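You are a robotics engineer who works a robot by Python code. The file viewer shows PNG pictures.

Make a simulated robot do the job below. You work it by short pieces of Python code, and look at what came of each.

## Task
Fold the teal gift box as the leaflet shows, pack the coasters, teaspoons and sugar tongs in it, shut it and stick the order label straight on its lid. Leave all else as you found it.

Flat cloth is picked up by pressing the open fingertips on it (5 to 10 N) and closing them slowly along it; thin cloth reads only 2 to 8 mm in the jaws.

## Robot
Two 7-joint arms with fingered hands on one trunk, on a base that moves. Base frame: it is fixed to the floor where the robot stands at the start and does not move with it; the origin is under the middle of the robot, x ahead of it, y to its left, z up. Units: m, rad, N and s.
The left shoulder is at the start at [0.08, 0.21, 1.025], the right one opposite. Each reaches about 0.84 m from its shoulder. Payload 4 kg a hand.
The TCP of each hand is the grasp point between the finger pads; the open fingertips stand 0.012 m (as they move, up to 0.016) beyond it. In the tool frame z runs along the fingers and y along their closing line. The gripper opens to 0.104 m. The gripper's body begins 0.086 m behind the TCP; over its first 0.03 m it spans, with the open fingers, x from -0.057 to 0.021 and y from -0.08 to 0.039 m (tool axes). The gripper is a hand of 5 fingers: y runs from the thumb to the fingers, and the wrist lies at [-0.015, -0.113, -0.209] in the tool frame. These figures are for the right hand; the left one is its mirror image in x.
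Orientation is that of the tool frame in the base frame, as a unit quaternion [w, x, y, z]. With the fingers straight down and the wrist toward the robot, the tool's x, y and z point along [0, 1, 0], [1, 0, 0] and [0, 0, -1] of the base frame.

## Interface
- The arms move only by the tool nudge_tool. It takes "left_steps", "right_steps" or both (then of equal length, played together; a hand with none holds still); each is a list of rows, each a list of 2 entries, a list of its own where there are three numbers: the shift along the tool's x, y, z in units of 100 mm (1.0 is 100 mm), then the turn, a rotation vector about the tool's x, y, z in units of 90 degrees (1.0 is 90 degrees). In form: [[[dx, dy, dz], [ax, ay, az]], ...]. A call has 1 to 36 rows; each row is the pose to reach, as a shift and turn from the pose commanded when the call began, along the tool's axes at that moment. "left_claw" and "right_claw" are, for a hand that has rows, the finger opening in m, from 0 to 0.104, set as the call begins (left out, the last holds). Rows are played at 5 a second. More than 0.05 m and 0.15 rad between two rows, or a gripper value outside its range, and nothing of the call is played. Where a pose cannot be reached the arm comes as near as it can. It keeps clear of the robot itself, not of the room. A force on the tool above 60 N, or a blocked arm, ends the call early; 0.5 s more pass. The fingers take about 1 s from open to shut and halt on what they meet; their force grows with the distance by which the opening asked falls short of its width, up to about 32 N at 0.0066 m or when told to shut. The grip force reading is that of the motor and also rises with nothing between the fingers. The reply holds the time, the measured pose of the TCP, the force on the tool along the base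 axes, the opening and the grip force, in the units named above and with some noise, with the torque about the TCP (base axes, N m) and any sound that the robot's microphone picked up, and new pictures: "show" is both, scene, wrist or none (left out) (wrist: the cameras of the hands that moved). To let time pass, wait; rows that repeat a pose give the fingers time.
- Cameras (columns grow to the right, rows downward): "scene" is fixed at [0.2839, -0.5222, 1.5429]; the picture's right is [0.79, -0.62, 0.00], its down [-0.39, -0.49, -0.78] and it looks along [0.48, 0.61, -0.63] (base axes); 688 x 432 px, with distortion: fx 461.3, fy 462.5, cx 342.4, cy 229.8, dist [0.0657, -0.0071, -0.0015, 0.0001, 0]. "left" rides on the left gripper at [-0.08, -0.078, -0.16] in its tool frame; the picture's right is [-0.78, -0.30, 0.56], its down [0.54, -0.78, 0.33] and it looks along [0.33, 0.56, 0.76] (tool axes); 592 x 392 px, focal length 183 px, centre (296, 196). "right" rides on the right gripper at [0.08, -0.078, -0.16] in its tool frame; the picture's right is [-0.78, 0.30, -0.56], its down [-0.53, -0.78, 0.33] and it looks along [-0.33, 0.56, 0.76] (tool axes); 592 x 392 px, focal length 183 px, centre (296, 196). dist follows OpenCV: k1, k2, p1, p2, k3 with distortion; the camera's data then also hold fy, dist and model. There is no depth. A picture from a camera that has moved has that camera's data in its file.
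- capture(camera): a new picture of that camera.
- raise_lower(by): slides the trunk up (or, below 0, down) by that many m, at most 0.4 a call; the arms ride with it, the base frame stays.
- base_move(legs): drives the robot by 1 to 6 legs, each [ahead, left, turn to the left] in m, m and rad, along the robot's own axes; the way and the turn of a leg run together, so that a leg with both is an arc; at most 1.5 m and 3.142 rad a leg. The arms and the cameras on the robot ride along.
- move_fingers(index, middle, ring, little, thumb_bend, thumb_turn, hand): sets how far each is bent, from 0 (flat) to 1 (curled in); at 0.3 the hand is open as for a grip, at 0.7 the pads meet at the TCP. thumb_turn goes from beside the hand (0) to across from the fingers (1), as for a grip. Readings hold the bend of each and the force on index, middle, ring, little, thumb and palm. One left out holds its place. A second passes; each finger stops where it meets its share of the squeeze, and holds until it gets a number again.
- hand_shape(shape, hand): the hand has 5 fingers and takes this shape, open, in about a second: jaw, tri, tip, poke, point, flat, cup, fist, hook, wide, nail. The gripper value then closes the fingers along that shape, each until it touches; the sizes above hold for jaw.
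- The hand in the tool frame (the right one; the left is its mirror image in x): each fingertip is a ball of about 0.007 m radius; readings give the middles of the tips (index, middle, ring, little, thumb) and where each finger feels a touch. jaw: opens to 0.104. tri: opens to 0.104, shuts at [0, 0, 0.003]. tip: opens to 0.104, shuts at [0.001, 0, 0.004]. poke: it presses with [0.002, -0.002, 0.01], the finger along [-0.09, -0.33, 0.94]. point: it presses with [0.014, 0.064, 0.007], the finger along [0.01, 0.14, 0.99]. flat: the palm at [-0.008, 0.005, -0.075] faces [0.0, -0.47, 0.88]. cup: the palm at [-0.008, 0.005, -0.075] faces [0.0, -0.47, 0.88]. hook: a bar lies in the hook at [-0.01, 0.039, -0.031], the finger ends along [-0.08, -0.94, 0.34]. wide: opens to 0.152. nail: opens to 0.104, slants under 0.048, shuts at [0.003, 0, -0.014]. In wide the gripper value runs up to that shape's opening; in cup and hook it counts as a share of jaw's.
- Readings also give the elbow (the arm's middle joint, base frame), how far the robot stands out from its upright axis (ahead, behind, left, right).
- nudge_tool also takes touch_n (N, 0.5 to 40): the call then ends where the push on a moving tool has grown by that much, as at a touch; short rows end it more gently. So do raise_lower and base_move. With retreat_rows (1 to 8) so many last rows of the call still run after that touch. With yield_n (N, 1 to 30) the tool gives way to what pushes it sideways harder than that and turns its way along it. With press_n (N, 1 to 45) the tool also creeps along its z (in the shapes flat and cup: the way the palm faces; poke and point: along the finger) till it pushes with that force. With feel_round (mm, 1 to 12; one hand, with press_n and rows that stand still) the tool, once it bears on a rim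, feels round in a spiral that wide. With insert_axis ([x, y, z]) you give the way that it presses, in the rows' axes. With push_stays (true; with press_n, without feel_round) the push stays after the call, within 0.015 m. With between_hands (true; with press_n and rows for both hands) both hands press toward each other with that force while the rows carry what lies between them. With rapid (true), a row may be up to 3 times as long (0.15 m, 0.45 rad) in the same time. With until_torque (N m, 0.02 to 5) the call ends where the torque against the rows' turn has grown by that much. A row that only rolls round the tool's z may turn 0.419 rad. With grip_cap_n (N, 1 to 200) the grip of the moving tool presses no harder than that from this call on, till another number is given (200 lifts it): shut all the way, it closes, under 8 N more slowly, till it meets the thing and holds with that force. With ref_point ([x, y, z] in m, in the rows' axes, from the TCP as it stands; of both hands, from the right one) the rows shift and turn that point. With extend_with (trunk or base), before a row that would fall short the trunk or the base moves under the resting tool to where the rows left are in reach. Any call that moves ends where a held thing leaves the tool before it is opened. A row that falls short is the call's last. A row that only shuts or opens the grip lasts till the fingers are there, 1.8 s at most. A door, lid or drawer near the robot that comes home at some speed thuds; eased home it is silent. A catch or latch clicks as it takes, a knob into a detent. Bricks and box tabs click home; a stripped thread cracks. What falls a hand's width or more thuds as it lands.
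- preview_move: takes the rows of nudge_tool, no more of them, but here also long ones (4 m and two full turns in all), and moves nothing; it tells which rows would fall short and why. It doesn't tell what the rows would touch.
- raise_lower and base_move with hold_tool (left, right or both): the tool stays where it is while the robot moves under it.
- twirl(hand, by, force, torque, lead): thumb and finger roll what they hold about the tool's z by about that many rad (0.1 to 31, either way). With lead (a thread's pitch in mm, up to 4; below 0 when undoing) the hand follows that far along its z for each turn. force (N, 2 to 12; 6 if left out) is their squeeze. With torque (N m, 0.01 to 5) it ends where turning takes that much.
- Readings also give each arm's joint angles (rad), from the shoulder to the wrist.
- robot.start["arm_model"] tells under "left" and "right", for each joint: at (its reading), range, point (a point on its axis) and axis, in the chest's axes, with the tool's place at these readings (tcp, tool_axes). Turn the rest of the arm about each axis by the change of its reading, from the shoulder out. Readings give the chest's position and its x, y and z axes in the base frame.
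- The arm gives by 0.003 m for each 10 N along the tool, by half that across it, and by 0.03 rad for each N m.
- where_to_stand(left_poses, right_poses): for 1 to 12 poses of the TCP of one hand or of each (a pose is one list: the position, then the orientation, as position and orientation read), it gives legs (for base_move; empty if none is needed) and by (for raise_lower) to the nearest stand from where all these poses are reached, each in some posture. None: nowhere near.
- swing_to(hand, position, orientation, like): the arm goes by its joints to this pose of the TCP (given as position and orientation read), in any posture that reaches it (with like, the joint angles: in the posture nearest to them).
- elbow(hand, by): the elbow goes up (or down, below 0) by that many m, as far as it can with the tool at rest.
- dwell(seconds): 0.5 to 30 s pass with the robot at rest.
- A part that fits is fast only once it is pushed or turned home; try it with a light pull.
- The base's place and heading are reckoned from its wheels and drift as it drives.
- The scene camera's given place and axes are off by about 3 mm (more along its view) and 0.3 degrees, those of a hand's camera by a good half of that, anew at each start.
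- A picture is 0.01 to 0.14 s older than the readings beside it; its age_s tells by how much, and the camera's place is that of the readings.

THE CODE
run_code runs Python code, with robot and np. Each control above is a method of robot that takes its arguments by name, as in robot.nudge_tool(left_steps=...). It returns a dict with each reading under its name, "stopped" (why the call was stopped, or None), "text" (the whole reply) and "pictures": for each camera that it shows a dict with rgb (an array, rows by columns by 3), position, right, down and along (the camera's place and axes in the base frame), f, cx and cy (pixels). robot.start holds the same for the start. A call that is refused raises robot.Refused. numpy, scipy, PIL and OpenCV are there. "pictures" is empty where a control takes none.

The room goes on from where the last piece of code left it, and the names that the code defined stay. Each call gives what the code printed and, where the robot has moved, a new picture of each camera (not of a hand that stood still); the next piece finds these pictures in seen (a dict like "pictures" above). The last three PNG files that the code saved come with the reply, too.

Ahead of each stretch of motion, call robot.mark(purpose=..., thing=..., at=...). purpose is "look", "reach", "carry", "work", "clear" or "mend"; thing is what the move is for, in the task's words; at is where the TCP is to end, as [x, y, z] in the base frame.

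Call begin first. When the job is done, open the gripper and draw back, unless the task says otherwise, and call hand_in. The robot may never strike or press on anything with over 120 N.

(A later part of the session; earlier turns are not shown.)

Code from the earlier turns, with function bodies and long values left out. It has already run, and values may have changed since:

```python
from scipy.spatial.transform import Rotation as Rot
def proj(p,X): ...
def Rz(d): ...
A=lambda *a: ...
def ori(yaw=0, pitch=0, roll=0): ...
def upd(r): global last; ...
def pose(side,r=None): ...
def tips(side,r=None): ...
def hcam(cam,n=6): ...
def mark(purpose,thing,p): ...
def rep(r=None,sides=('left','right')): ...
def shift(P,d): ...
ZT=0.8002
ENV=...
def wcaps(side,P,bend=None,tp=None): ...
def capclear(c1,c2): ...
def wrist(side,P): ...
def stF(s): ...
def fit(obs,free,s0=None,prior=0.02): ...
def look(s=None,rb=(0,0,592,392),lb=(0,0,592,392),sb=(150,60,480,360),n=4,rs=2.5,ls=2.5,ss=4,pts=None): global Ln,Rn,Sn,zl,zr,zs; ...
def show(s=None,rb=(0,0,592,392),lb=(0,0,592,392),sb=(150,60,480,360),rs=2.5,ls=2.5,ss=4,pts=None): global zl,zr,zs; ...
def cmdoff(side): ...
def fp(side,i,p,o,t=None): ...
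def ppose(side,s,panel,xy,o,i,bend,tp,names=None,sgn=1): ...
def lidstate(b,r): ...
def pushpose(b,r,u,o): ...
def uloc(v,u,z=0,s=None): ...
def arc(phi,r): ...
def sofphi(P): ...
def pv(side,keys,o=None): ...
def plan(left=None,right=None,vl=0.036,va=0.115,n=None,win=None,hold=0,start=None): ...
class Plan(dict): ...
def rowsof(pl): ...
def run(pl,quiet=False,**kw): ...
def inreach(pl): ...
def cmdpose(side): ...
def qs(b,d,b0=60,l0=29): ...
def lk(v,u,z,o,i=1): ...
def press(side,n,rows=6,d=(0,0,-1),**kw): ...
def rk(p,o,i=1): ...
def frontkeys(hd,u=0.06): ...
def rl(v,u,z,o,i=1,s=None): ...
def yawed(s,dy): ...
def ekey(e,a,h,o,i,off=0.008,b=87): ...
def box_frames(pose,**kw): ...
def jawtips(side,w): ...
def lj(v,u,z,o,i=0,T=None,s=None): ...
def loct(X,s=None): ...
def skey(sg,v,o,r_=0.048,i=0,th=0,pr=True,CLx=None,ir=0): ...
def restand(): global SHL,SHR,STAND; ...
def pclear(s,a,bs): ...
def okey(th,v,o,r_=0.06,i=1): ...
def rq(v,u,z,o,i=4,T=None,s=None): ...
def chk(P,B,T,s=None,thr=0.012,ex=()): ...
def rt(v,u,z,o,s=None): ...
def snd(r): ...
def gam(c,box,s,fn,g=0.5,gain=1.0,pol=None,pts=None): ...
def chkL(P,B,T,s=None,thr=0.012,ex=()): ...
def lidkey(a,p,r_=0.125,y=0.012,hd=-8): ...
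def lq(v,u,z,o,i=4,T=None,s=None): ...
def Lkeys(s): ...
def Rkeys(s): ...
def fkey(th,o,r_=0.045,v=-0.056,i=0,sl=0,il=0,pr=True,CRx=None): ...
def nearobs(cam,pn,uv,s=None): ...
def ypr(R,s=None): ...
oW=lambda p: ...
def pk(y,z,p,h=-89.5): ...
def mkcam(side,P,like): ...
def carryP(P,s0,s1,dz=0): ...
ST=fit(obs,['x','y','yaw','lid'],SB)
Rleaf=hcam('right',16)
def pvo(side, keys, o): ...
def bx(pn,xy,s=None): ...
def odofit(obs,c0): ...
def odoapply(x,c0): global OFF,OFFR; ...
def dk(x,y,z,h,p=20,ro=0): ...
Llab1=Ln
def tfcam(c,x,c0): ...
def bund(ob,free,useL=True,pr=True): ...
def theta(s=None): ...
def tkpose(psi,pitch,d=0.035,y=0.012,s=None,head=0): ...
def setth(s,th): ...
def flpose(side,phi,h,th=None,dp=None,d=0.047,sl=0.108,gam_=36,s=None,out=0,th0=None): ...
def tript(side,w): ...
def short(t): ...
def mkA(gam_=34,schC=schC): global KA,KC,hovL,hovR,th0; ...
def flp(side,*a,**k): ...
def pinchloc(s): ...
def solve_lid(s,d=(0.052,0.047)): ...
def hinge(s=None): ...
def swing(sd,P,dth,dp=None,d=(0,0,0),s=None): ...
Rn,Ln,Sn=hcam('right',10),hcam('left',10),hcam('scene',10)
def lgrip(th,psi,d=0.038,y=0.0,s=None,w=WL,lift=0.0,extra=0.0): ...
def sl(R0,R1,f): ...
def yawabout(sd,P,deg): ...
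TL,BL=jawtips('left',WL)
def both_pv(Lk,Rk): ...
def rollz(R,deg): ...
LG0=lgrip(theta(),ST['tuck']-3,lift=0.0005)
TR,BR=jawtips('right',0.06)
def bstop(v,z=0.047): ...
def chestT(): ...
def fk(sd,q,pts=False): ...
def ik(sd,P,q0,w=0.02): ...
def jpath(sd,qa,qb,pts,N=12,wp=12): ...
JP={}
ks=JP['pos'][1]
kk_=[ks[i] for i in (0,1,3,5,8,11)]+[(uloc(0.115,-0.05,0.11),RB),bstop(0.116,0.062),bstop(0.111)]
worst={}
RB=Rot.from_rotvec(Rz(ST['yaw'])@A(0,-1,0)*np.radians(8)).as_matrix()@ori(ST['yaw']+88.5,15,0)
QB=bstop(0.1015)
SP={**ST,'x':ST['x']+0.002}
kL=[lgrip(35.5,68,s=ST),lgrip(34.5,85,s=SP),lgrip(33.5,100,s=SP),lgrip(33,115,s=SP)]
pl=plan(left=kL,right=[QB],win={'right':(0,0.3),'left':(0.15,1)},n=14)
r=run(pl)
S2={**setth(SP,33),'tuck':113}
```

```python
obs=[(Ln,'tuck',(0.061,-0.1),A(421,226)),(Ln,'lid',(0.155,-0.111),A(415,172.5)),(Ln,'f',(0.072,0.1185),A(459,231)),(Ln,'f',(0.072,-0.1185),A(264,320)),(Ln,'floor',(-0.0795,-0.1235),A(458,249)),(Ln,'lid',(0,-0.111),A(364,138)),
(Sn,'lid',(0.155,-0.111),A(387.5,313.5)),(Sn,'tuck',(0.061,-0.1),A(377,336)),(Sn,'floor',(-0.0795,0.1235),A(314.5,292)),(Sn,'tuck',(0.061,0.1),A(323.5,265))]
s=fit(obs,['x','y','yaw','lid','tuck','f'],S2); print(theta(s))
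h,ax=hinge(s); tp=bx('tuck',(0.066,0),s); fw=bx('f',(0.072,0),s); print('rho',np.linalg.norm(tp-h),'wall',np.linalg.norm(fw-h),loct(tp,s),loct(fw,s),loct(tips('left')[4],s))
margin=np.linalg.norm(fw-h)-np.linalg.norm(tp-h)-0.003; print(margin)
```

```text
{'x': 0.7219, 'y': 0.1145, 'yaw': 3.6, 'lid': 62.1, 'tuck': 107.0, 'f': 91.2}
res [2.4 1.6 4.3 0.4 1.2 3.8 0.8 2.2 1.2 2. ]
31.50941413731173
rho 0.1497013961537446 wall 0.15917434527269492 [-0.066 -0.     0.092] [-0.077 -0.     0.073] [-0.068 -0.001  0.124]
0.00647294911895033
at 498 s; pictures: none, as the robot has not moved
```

```python
ST.update({**s,'f':90.5})
def rot_h(P,dth,d=(0,0,0)):
    h,ax=hinge(); Rr=Rot.from_rotvec(-ax*np.radians(dth)).as_matrix(); return (h+Rr@(P[0]-h)+A(*d),Rr@P[1])
P=pose('left')
kL=[rot_h(P,3,(0.002,0,0)),rot_h(P,8,(0.0025,0,0)),rot_h(P,13,(0.002,0,0))]
pl=plan(left=kL,n=7); assert inreach(pl)
mark('work','lid of the gift box',kL[-1][0])
r=run(pl,touch_n=4); rep(r,['right'])
S2={**setth(ST,18.5),'tuck':109}
look(S2,n=3,rb=(100,0,492,392),rs=2.5,lb=(150,100,492,392),ls=4,sb=(280,190,480,400),ss=5,pts=np.r_[tips('left'),tips('right')])
```

```text
t 499.9 stopped: None []
left p [0.6891 0.1113 0.9047] F [-3.2 -0.4  3.9] ff [0.5, 1.2, 0.0, 0.1, 3.6, 0.0] bend [0.46, 0.46, 0.46, 0.46, 0.47, 1.0] w 0.0612 q [ 0.22  1.29 -1.88  1.88  0.28 -1.64  1.86]
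["left joints allow a turn about the tool's z of: [1.396, -1.396]"]
 err left [1.3 0.3 0.7] mm [ 0.1 -0.4  0.1] rows 7
t 499.9 stopped: None []
right p [0.821  0.1167 0.8456] F [3.  0.  0.7] ff [2.1, 0.0, 0.0, 0.0, 0.6, 0.0] bend [0.47, 0.47, 0.47, 0.48, 0.48, 1.0] w 0.06 q [ 0.29  1.16 -1.43  0.76 -1.04  1.    1.58]
["left joints allow a turn about the tool's z of: [1.396, -1.396]"]
at 500 s; pictures: scene, left, r.png, l.png, s.png
```

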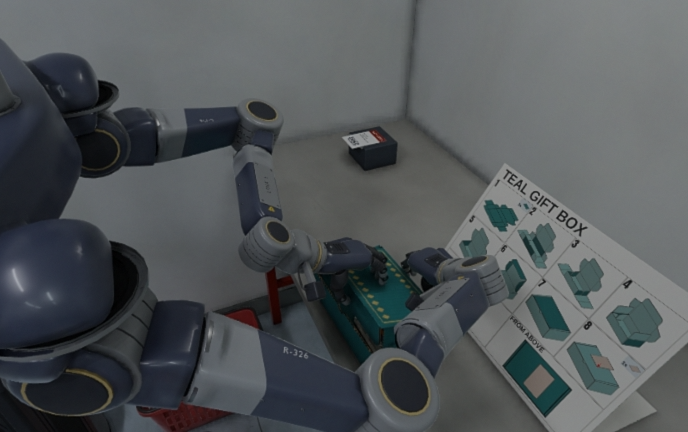

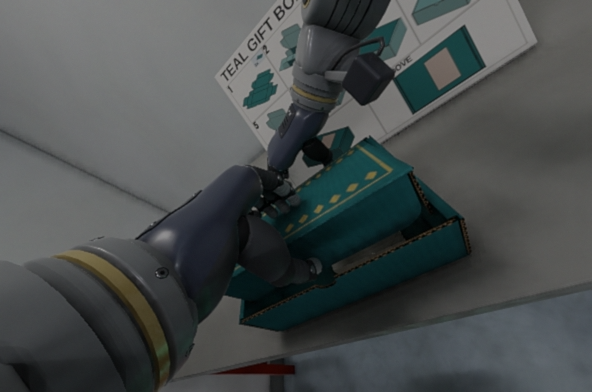

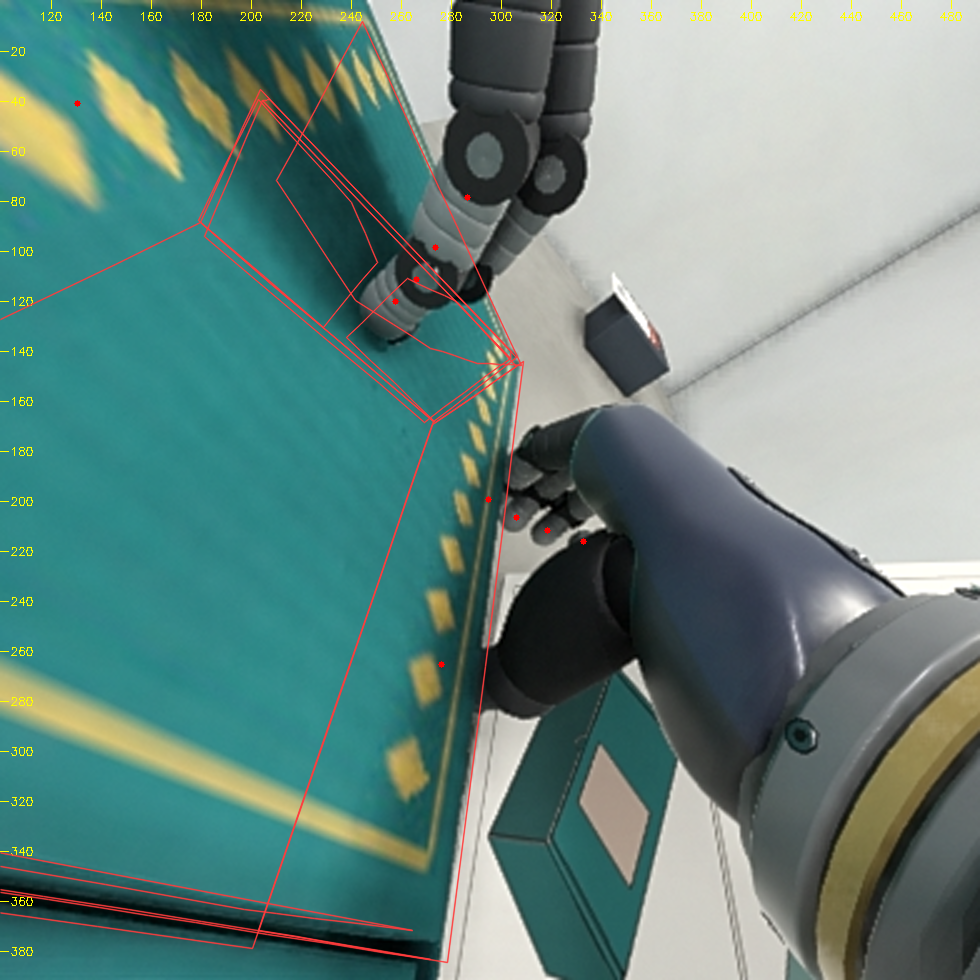

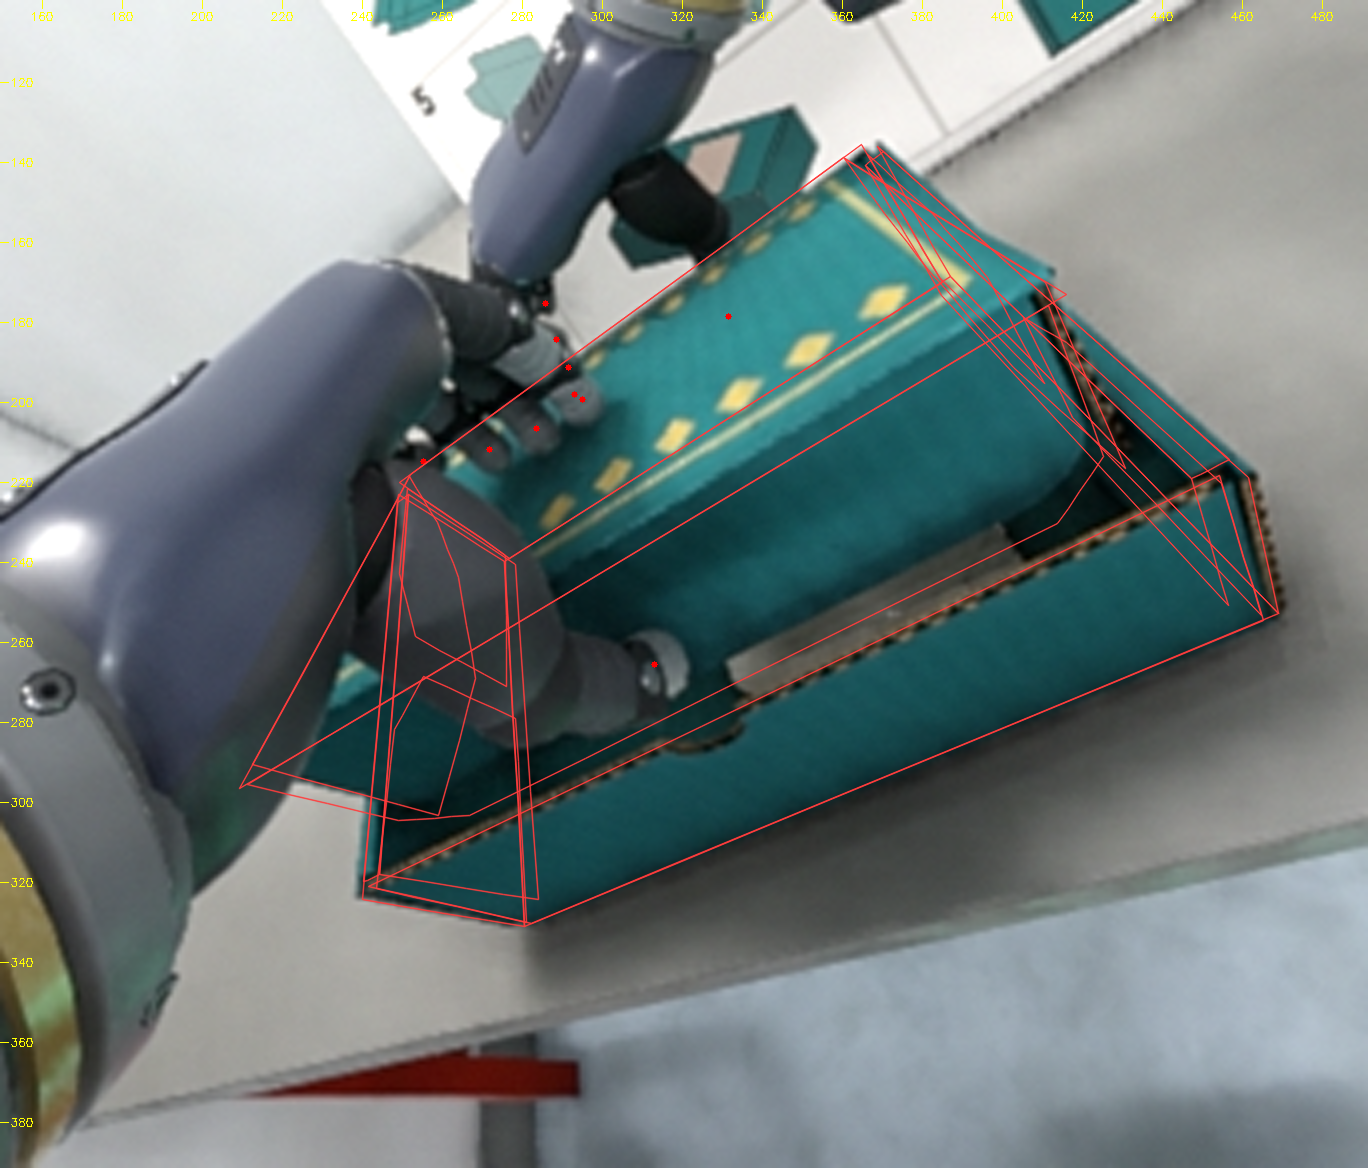

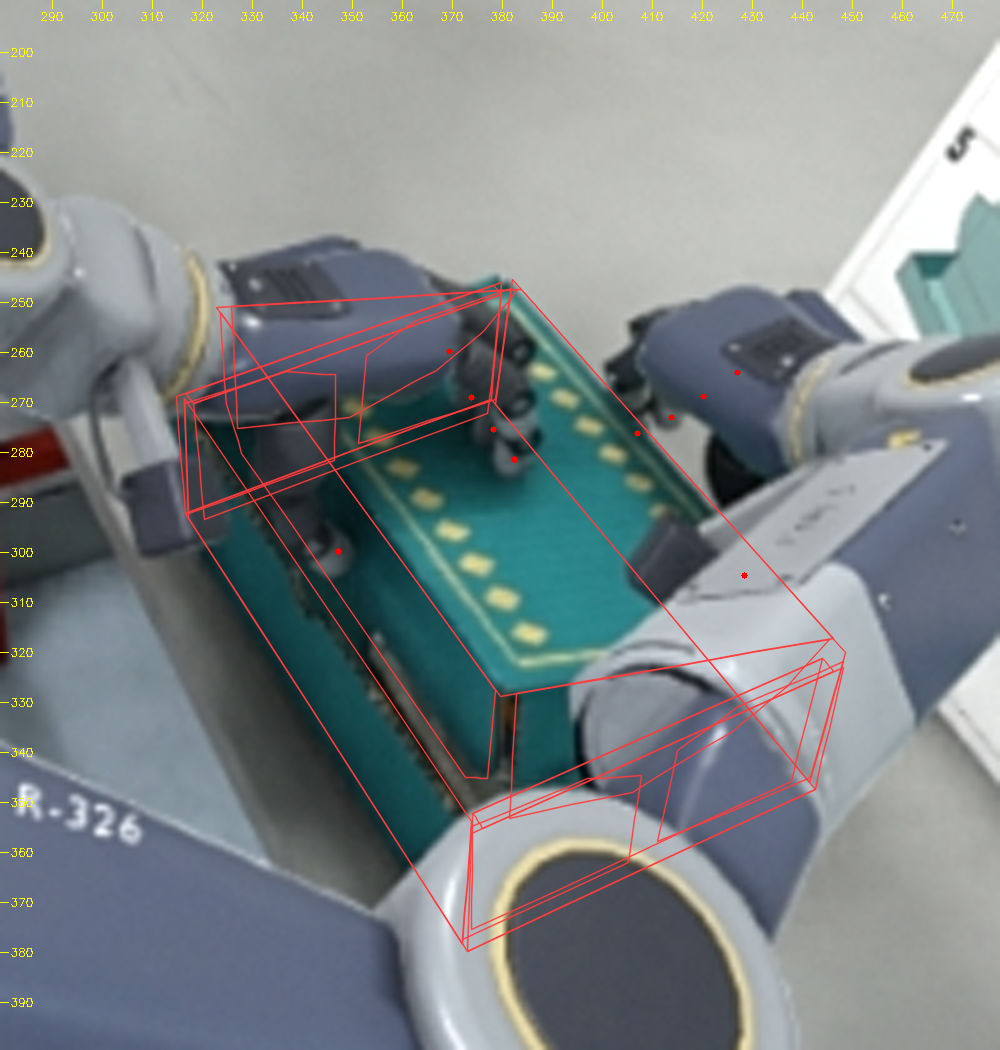

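```python
P=pose('left'); tF=A(0.003,0.0385,0.004); h,ax=hinge()
print(loct(P[0]+P[1]@tF),ypr(P[1]))
def lidf(dth,pitch,dz=0):
    X=rot_h((P[0]+P[1]@tF,P[1]),dth)[0]+A(0,0,dz); R=ori(ST['yaw'],pitch); return (X-R@tF,R)
X0=loct(P[0]+P[1]@tF); th_now=np.degrees(np.arctan2(X0[2]-0.075,0.0826-X0[0])-np.arcsin(0.0085/np.hypot(X0[2]-0.075,0.0826-X0[0]))); print(th_now)
kL=[rot_h(P,3),lidf(6,12),lidf(11,1),lidf(th_now-3,-7),lidf(th_now+1.5,-8)]
for k_,t in zip(kL,[th_now-3,th_now-6,th_now-11,3,0]): print(loct(k_[0]+k_[1]@A(0,-0.039,0.003)),chkL(k_,BL,TL,{**setth(ST,t),'tuck':90+t*0.55},thr=0.006),capclear(wcaps('left',k_,BL,TL),wcaps('right',pose('right'))))
pl=plan(left=kL[:4],n=10); assert inreach(pl)
r=run(pl)
pl=plan(left=kL[4:],n=3); r=run(pl,touch_n=8); rep(r,['right']); print(loct(tips('left')))
S2={**setth(ST,0),'tuck':90}
look(S2,n=3,rb=(100,0,492,392),rs=2.5,lb=(150,100,492,392),ls=4,sb=(280,190,480,400),ss=5,pts=np.r_[tips('left'),tips('right')])
```

```text
[0.005 0.001 0.112] [-0.8 17.4  0.2]
19.81776589717886
[-0.07  -0.001  0.082] {'th/tuck': -7, 'f1/lid': 2, 'f0/lid': 2, 'th/f': 5, 'th/lid': 5, 'f2/lid': 5} (np.float64(0.058), 'f1/palm')
[-0.075 -0.002  0.089] {'th/tuck': -3, 'th/lid': 1, 'f1/lid': 2, 'f0/lid': 2, 'f2/lid': 6} (np.float64(0.061), 'f1/palm')
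[-0.078 -0.002  0.096] {'th/tuck': 0, 'th/lid': 0, 'f1/lid': 2, 'f0/lid': 2, 'f2/lid': 6} (np.float64(0.061), 'f1/palm')
[-0.079 -0.002  0.099] {'f1/lid': 2, 'f0/lid': 2, 'f2/lid': 6} (np.float64(0.058), 'f1/palm')
[-0.08  -0.002  0.093] {'f1/lid': 0, 'f0/lid': 0, 'f2/lid': 3} (np.float64(0.058), 'f1/palm')
t 502.6 stopped: None []
left p [0.6841 0.1108 0.8972] F [-0.7 -0.1  4. ] ff [2.0, 1.6, 0.0, 0.0, 0.0, 0.1] bend [0.49, 0.49, 0.48, 0.47, 0.5, 1.0] w 0.0533 q [ 0.28  1.31 -1.64  1.73  0.77 -1.54  1.56]
["left joints allow a turn about the tool's z of: [3.84, -1.92]"]
 err left [2.2 0.6 0.2] mm [ 0.1 -0.5 -0.1] rows 10
t 503.8 stopped: None []
left p [0.6817 0.1096 0.8905] F [ 1.7 -0.1  2.7] ff [0.1, 2.9, 0.0, 0.0, 0.1, 0.0] bend [0.48, 0.44, 0.46, 0.46, 0.44, 1.0] w 0.0641 q [ 0.28  1.29 -1.64  1.72  0.78 -1.53  1.55]
["left joints allow a turn about the tool's z of: [3.665, -2.094]"]
 err left [ 0.4 -0.6 -0.4] mm [ 0.1 -0.3  0.2] rows 3
t 503.8 stopped: None []
right p [0.8204 0.117  0.8454] F [ 0.2 -0.5 -0.4] ff [0.3, 0.0, 0.1, 0.0, 0.0, 0.0] bend [0.47, 0.47, 0.47, 0.48, 0.46, 1.0] w 0.0613 q [ 0.3   1.16 -1.44  0.77 -1.04  1.    1.58]
["left joints allow a turn about the tool's z of: [3.665, -2.094]"]
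[[-0.006 -0.007  0.082]
 [-0.     0.009  0.081]
 [-0.002  0.024  0.086]
 [ 0.002  0.04   0.097]
 [-0.08  -0.003  0.093]]
at 504 s; pictures: scene, left, r.png, l.png, s.png
```

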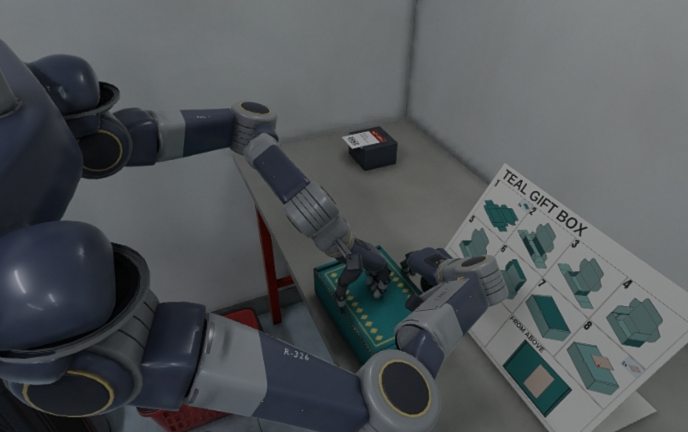

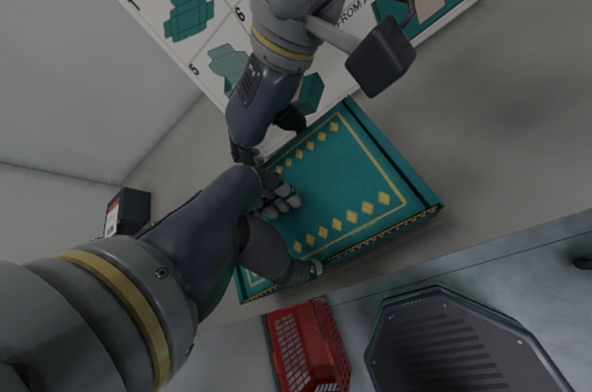

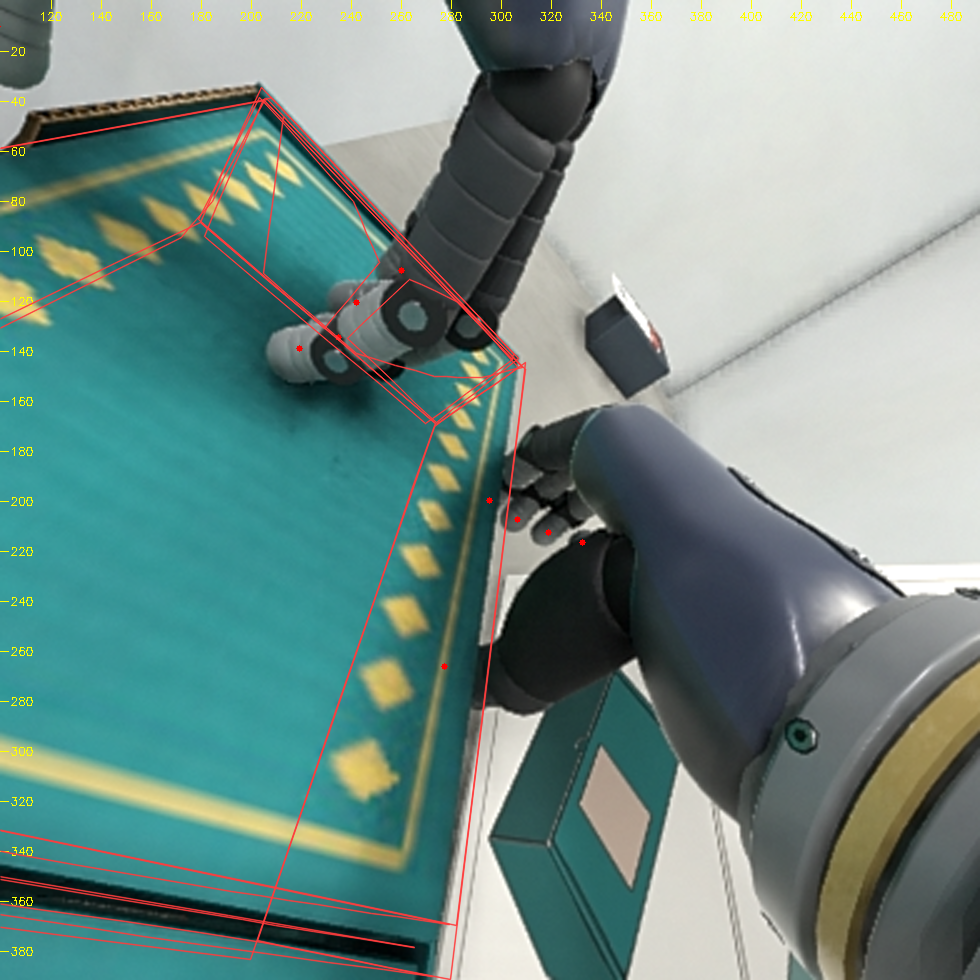

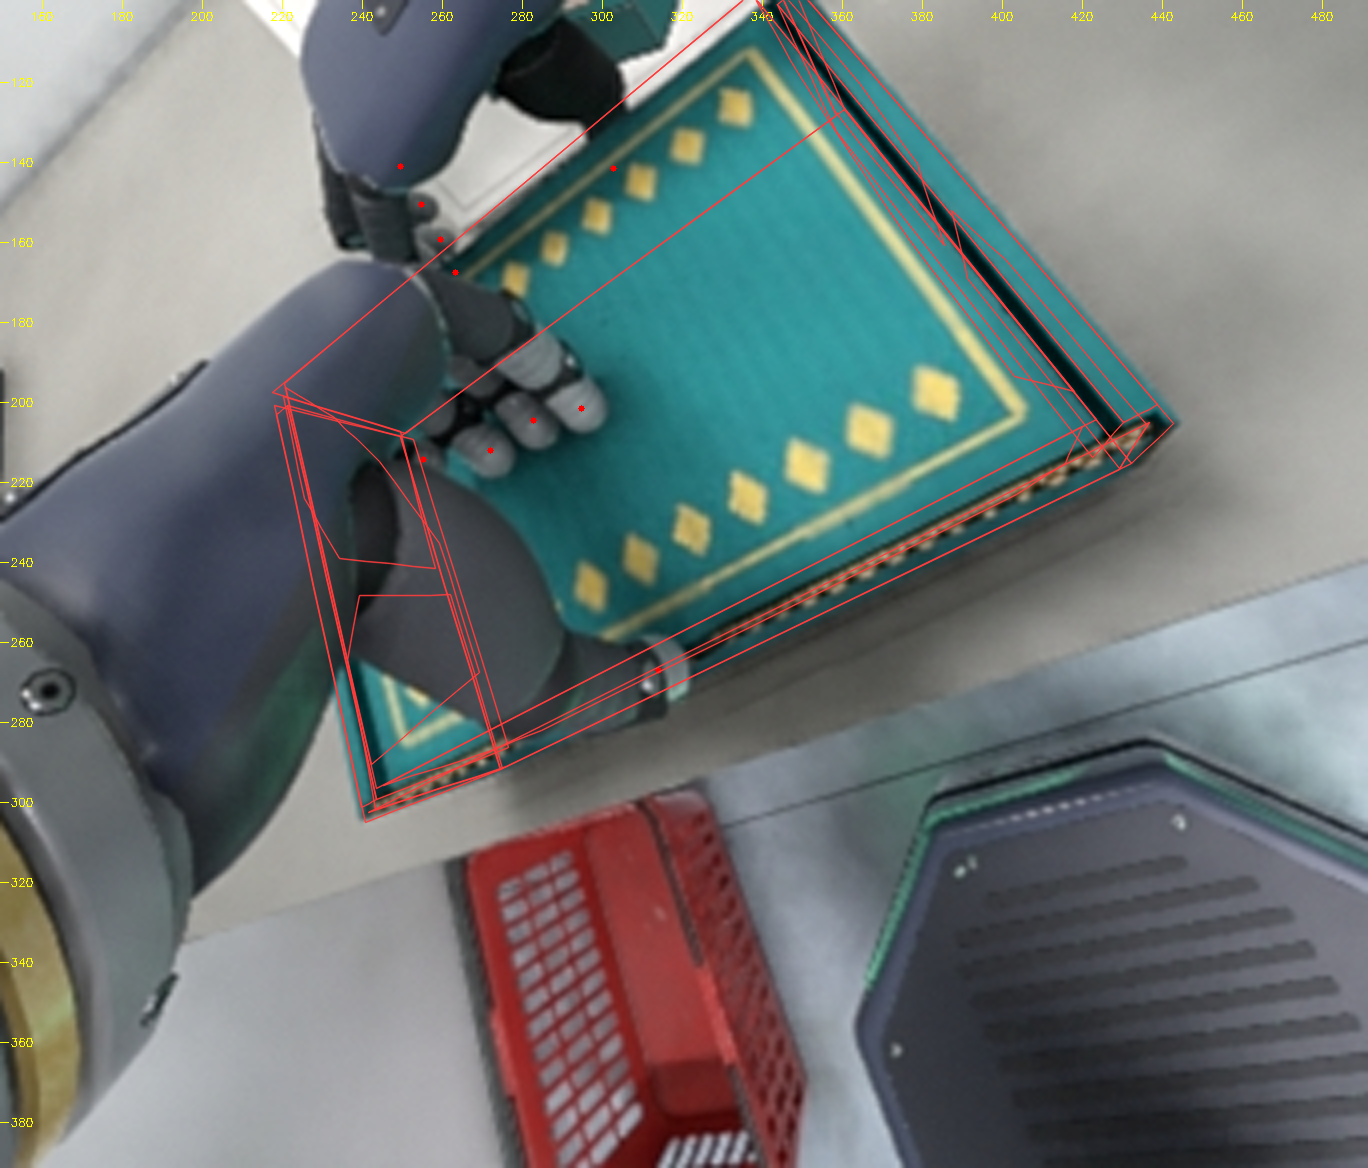

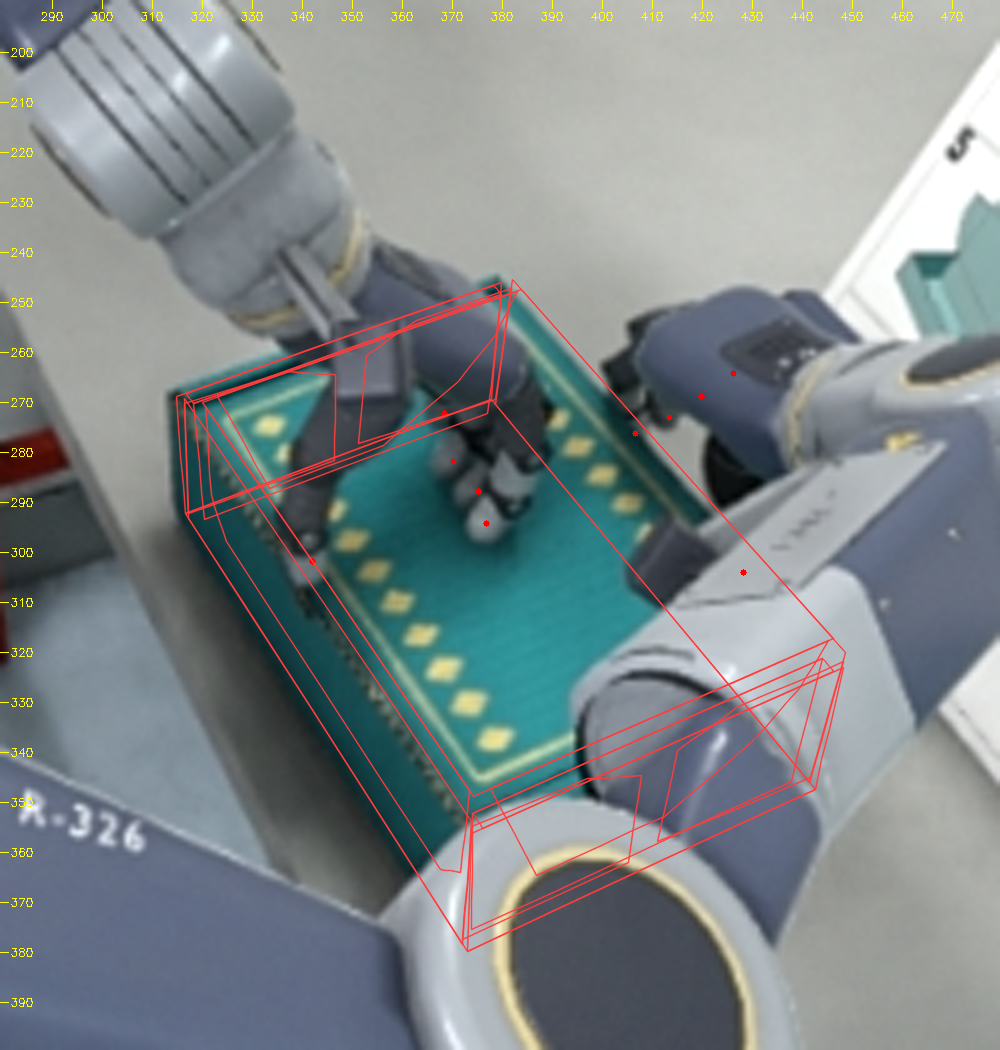

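```python
import cv2
from PIL import Image
print(np.round(ENV['leaf'],3))
def rect_leaf(cam,fn,u0,u1,w0,w1,ppm=3500):
    Lf=np.array(ENV['leaf']); o=A(0.876,0.18,ZT); ey=A(0,-1,0); es=A(1.027-0.876,0,1.064-ZT); es/=np.linalg.norm(es)
    U,Wv=np.meshgrid(np.arange(u0,u1,1/ppm),np.arange(w1,w0,-1/ppm)); X=o+U.reshape(-1,1)*ey+Wv.reshape(-1,1)*es
    uv=proj(cam,X).astype(np.float32); im=cv2.remap(np.asarray(cam['rgb'],np.float32),uv[:,0].reshape(U.shape),uv[:,1].reshape(U.shape),cv2.INTER_CUBIC)
    Image.fromarray(np.clip(im/np.percentile(im,98)*245,0,255).astype(np.uint8)).save(fn); return im
S0=hcam('scene',1)
im1=rect_leaf(Rleaf,'r.png',0.0,0.43,0.0,0.17,3300)
gam(Llab1,(0,0,592,392),2.5,'l.png',g=0.7,gain=1.6)
print(np.round(Llab1['position'],3),np.round(Rleaf['position'],3))
```

```text
[[ 0.876  0.18   0.8  ]
 [ 1.027  0.176  1.064]
 [ 1.024 -0.245  1.064]
 [ 0.873 -0.243  0.8  ]]
[1.057 0.631 1.079] [ 0.658 -0.205  0.971]
at 504 s; pictures: r.png, l.png
```

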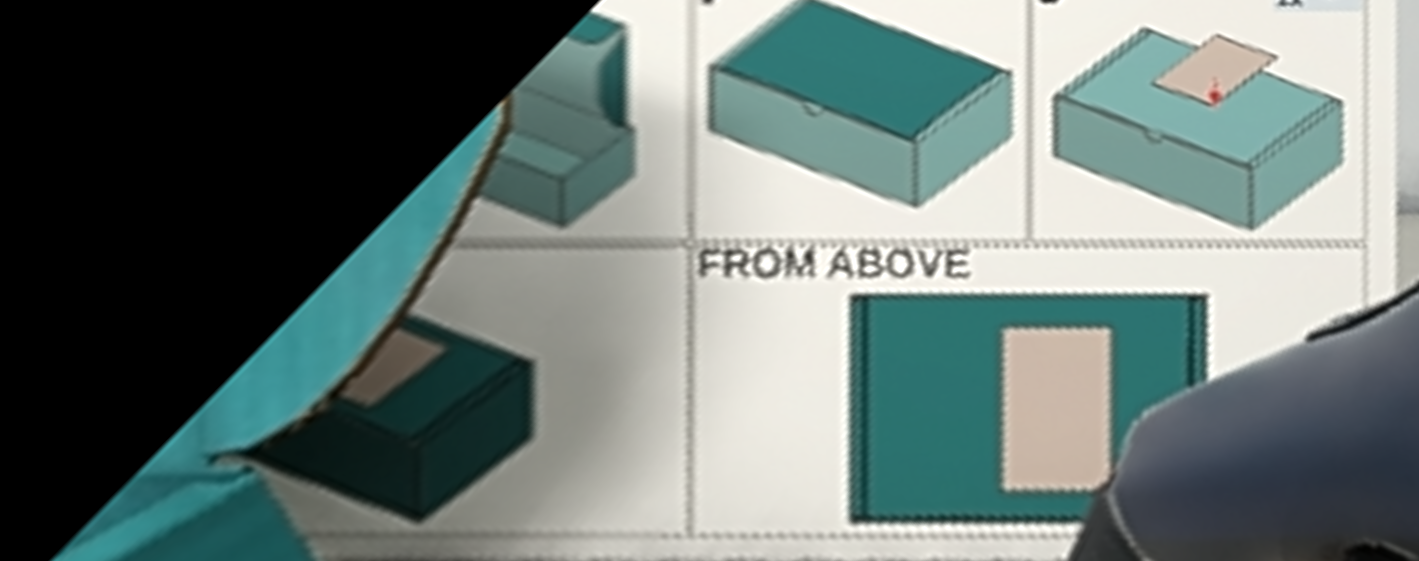

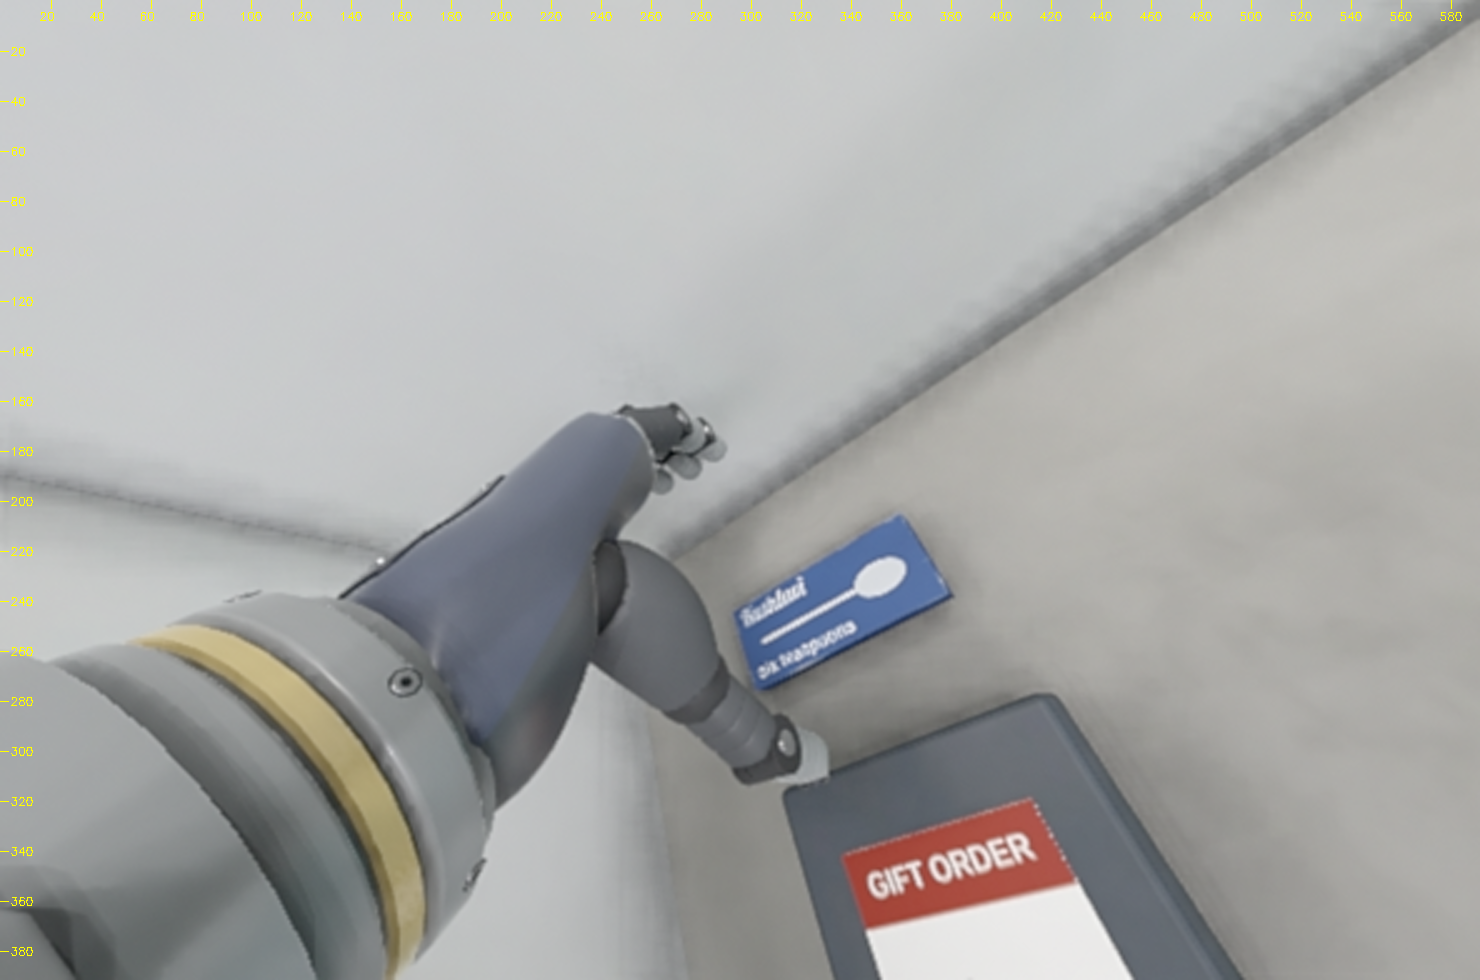

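```python
ST.update(setth({**ST,'x':0.7205,'y':0.1135,'yaw':3.4,'b':88.5,'tuck':90,'dl':90,'dr':90},0))
def labp(X,head,pitch,t=A(0.003,0,0.003)):
    R=ori(head,pitch); return (np.array(X)-R@t,R)
Ppick=labp((0.932,0.7035,0.872),0,58); Phov=labp((0.865,0.7035,0.885),0,58)
Pplace=labp(uloc(-0.043,-0.019,0.10),ST['yaw'],68)
RHov=(uloc(0.045,-0.125,0.15),ori(75,20))
for dz in(-0.12,-0.16,-0.2):
    o=A(0,0,dz)
    print(dz,short(pv('left',[(A(0.72,0.35,0.96),ori(5,25)),Phov,Ppick],o)),'|',short(pv('left',[(A(0.72,0.35,0.96),ori(5,25)),Phov,Ppick,shift(Ppick,(-0.04,0,0.06)),labp((0.72,0.4,0.97),3,62),shift(Pplace,(0,0,0.04)),Pplace],o)),'|',short(pv('right',[shift(pose('right'),(0,0,0.1)),RHov,(uloc(0.03,-0.019,0.085),ori(75,10))],o)))
print(np.round(wrist('left',Ppick),3),np.round(wrist('left',Pplace),3))
T3,B3=jawtips('left',0.03); print(chkL(Ppick,B3,T3,thr=0.04))
```

```text
-0.12 ok | ok | ok
-0.16 ok | ok | ok
-0.2 ok | ok | ok
[0.692 0.716 0.889] [0.44  0.09  0.875]
{'th/disp': 8, 'f1/disp': 9, 'f0/disp': 9, 'f2/disp': 12, 'f3/disp': 20}
at 504 s; pictures: scene
```

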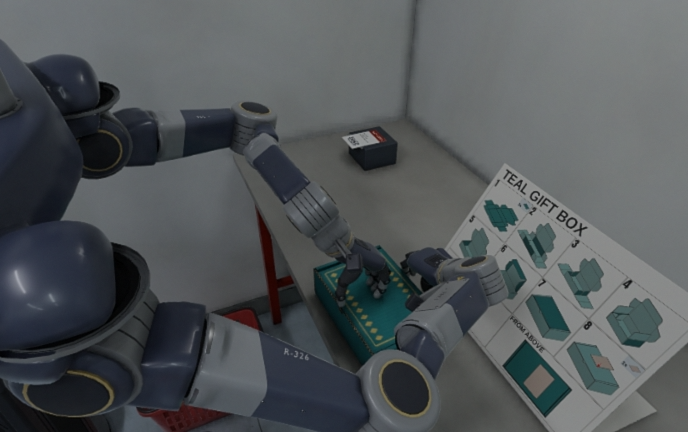

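```python
PL=cmdpose('left'); PR=cmdpose('right')
kL=[shift(PL,(0,0,0.03)),(A(0.70,0.25,0.99),ori(3,8)),(A(0.77,0.50,1.04),ori(2,35)),(A(0.815,0.66,1.04),ori(0,52))]
kR=[shift(PR,(0.004,0,0.02)),(PR[0]+A(0.002,-0.015,0.075),PR[1]),RHov]
pl=plan(left=kL,right=kR,win={'right':(0,0.75)}); print(len(pl['left']))
TR,BR=jawtips('right',0.04)
m=(9,)
for a,b in zip(pl['left'],pl['right']): m=min(m,capclear(wcaps('left',a,BL,TL),wcaps('right',b,BR,TR)))
print(m,[chk(b,BR,TR,thr=0.006) for b in pl['right'][:8]])
assert inreach(pl)
mark('reach','order label',Ppick[0])
r=run(pl,left_claw=0.04)
r=upd(robot.raise_lower(by=-0.14,hold_tool='right')); rep(r); restand()
look(n=6,rb=(120,60,442,330),rs=4,lb=(180,100,452,330),ls=5,sb=(280,100,480,400),ss=4.5,pts=np.r_[tips('left'),tips('right')])
```

```text
22
(np.float64(0.058), 'f1/palm') [{'f0/lid': 3, 'f0/b': 3, 'th/b': 4, 'th/lid': 4}, {'f0/lid': 6, 'f0/b': 6}, {}, {}, {}, {}, {}, {}]
t 509.3 stopped: None []
left p [0.8155 0.6604 1.0378] F [ 0.2 -0.  -0.4] ff [0.1, 0.0, 0.0, 0.0, 0.0, 0.0] bend [0.55, 0.55, 0.55, 0.54, 0.56, 1.0] w 0.0393 q [ 1.57  1.39 -1.77  1.28  0.58  0.33  0.84]
right p [ 0.7718 -0.0086  0.9502] F [-0.7  0.1  0.6] ff [0.0, 0.0, 0.0, 0.1, 0.1, 0.0] bend [0.47, 0.47, 0.47, 0.48, 0.46, 1.0] w 0.0611 q [ 0.85  1.24 -1.46  1.29 -1.04  1.03  1.98]
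["left joints allow a turn about the tool's z of: [2.094, -3.84]", "right joints allow a turn about the tool's z of: [0.698, -5.236]"]
 err left [ 0.5  0.4 -2.2] mm [-0.1  0.5  0. ] rows 22
 err right [-1. -0.  0.] mm [-0.1 -0.1  0.4] rows 22
t 511.9 stopped: None []
left p [0.8141 0.6604 0.8968] F [ 1.4 -0.7 -0.2] ff [0.0, 0.1, 0.0, 0.0, 0.1, 0.1] bend [0.55, 0.55, 0.55, 0.54, 0.56, 1.0] w 0.0393 q [ 1.57  1.38 -1.75  1.28  0.53  0.32  0.87]
right p [ 0.773  -0.0073  0.9519] F [ 0.7 -1.6  0.3] ff [0.0, 0.0, 0.0, 0.1, 0.0, 0.0] bend [0.47, 0.47, 0.47, 0.48, 0.46, 1.0] w 0.0611 q [ 0.83  1.5  -1.3   1.32 -0.94  1.16  2.21]
stand [0.226 0.117 0.472 1.059]
at 512 s; pictures: scene, right, left, r.png, l.png, s.png
```

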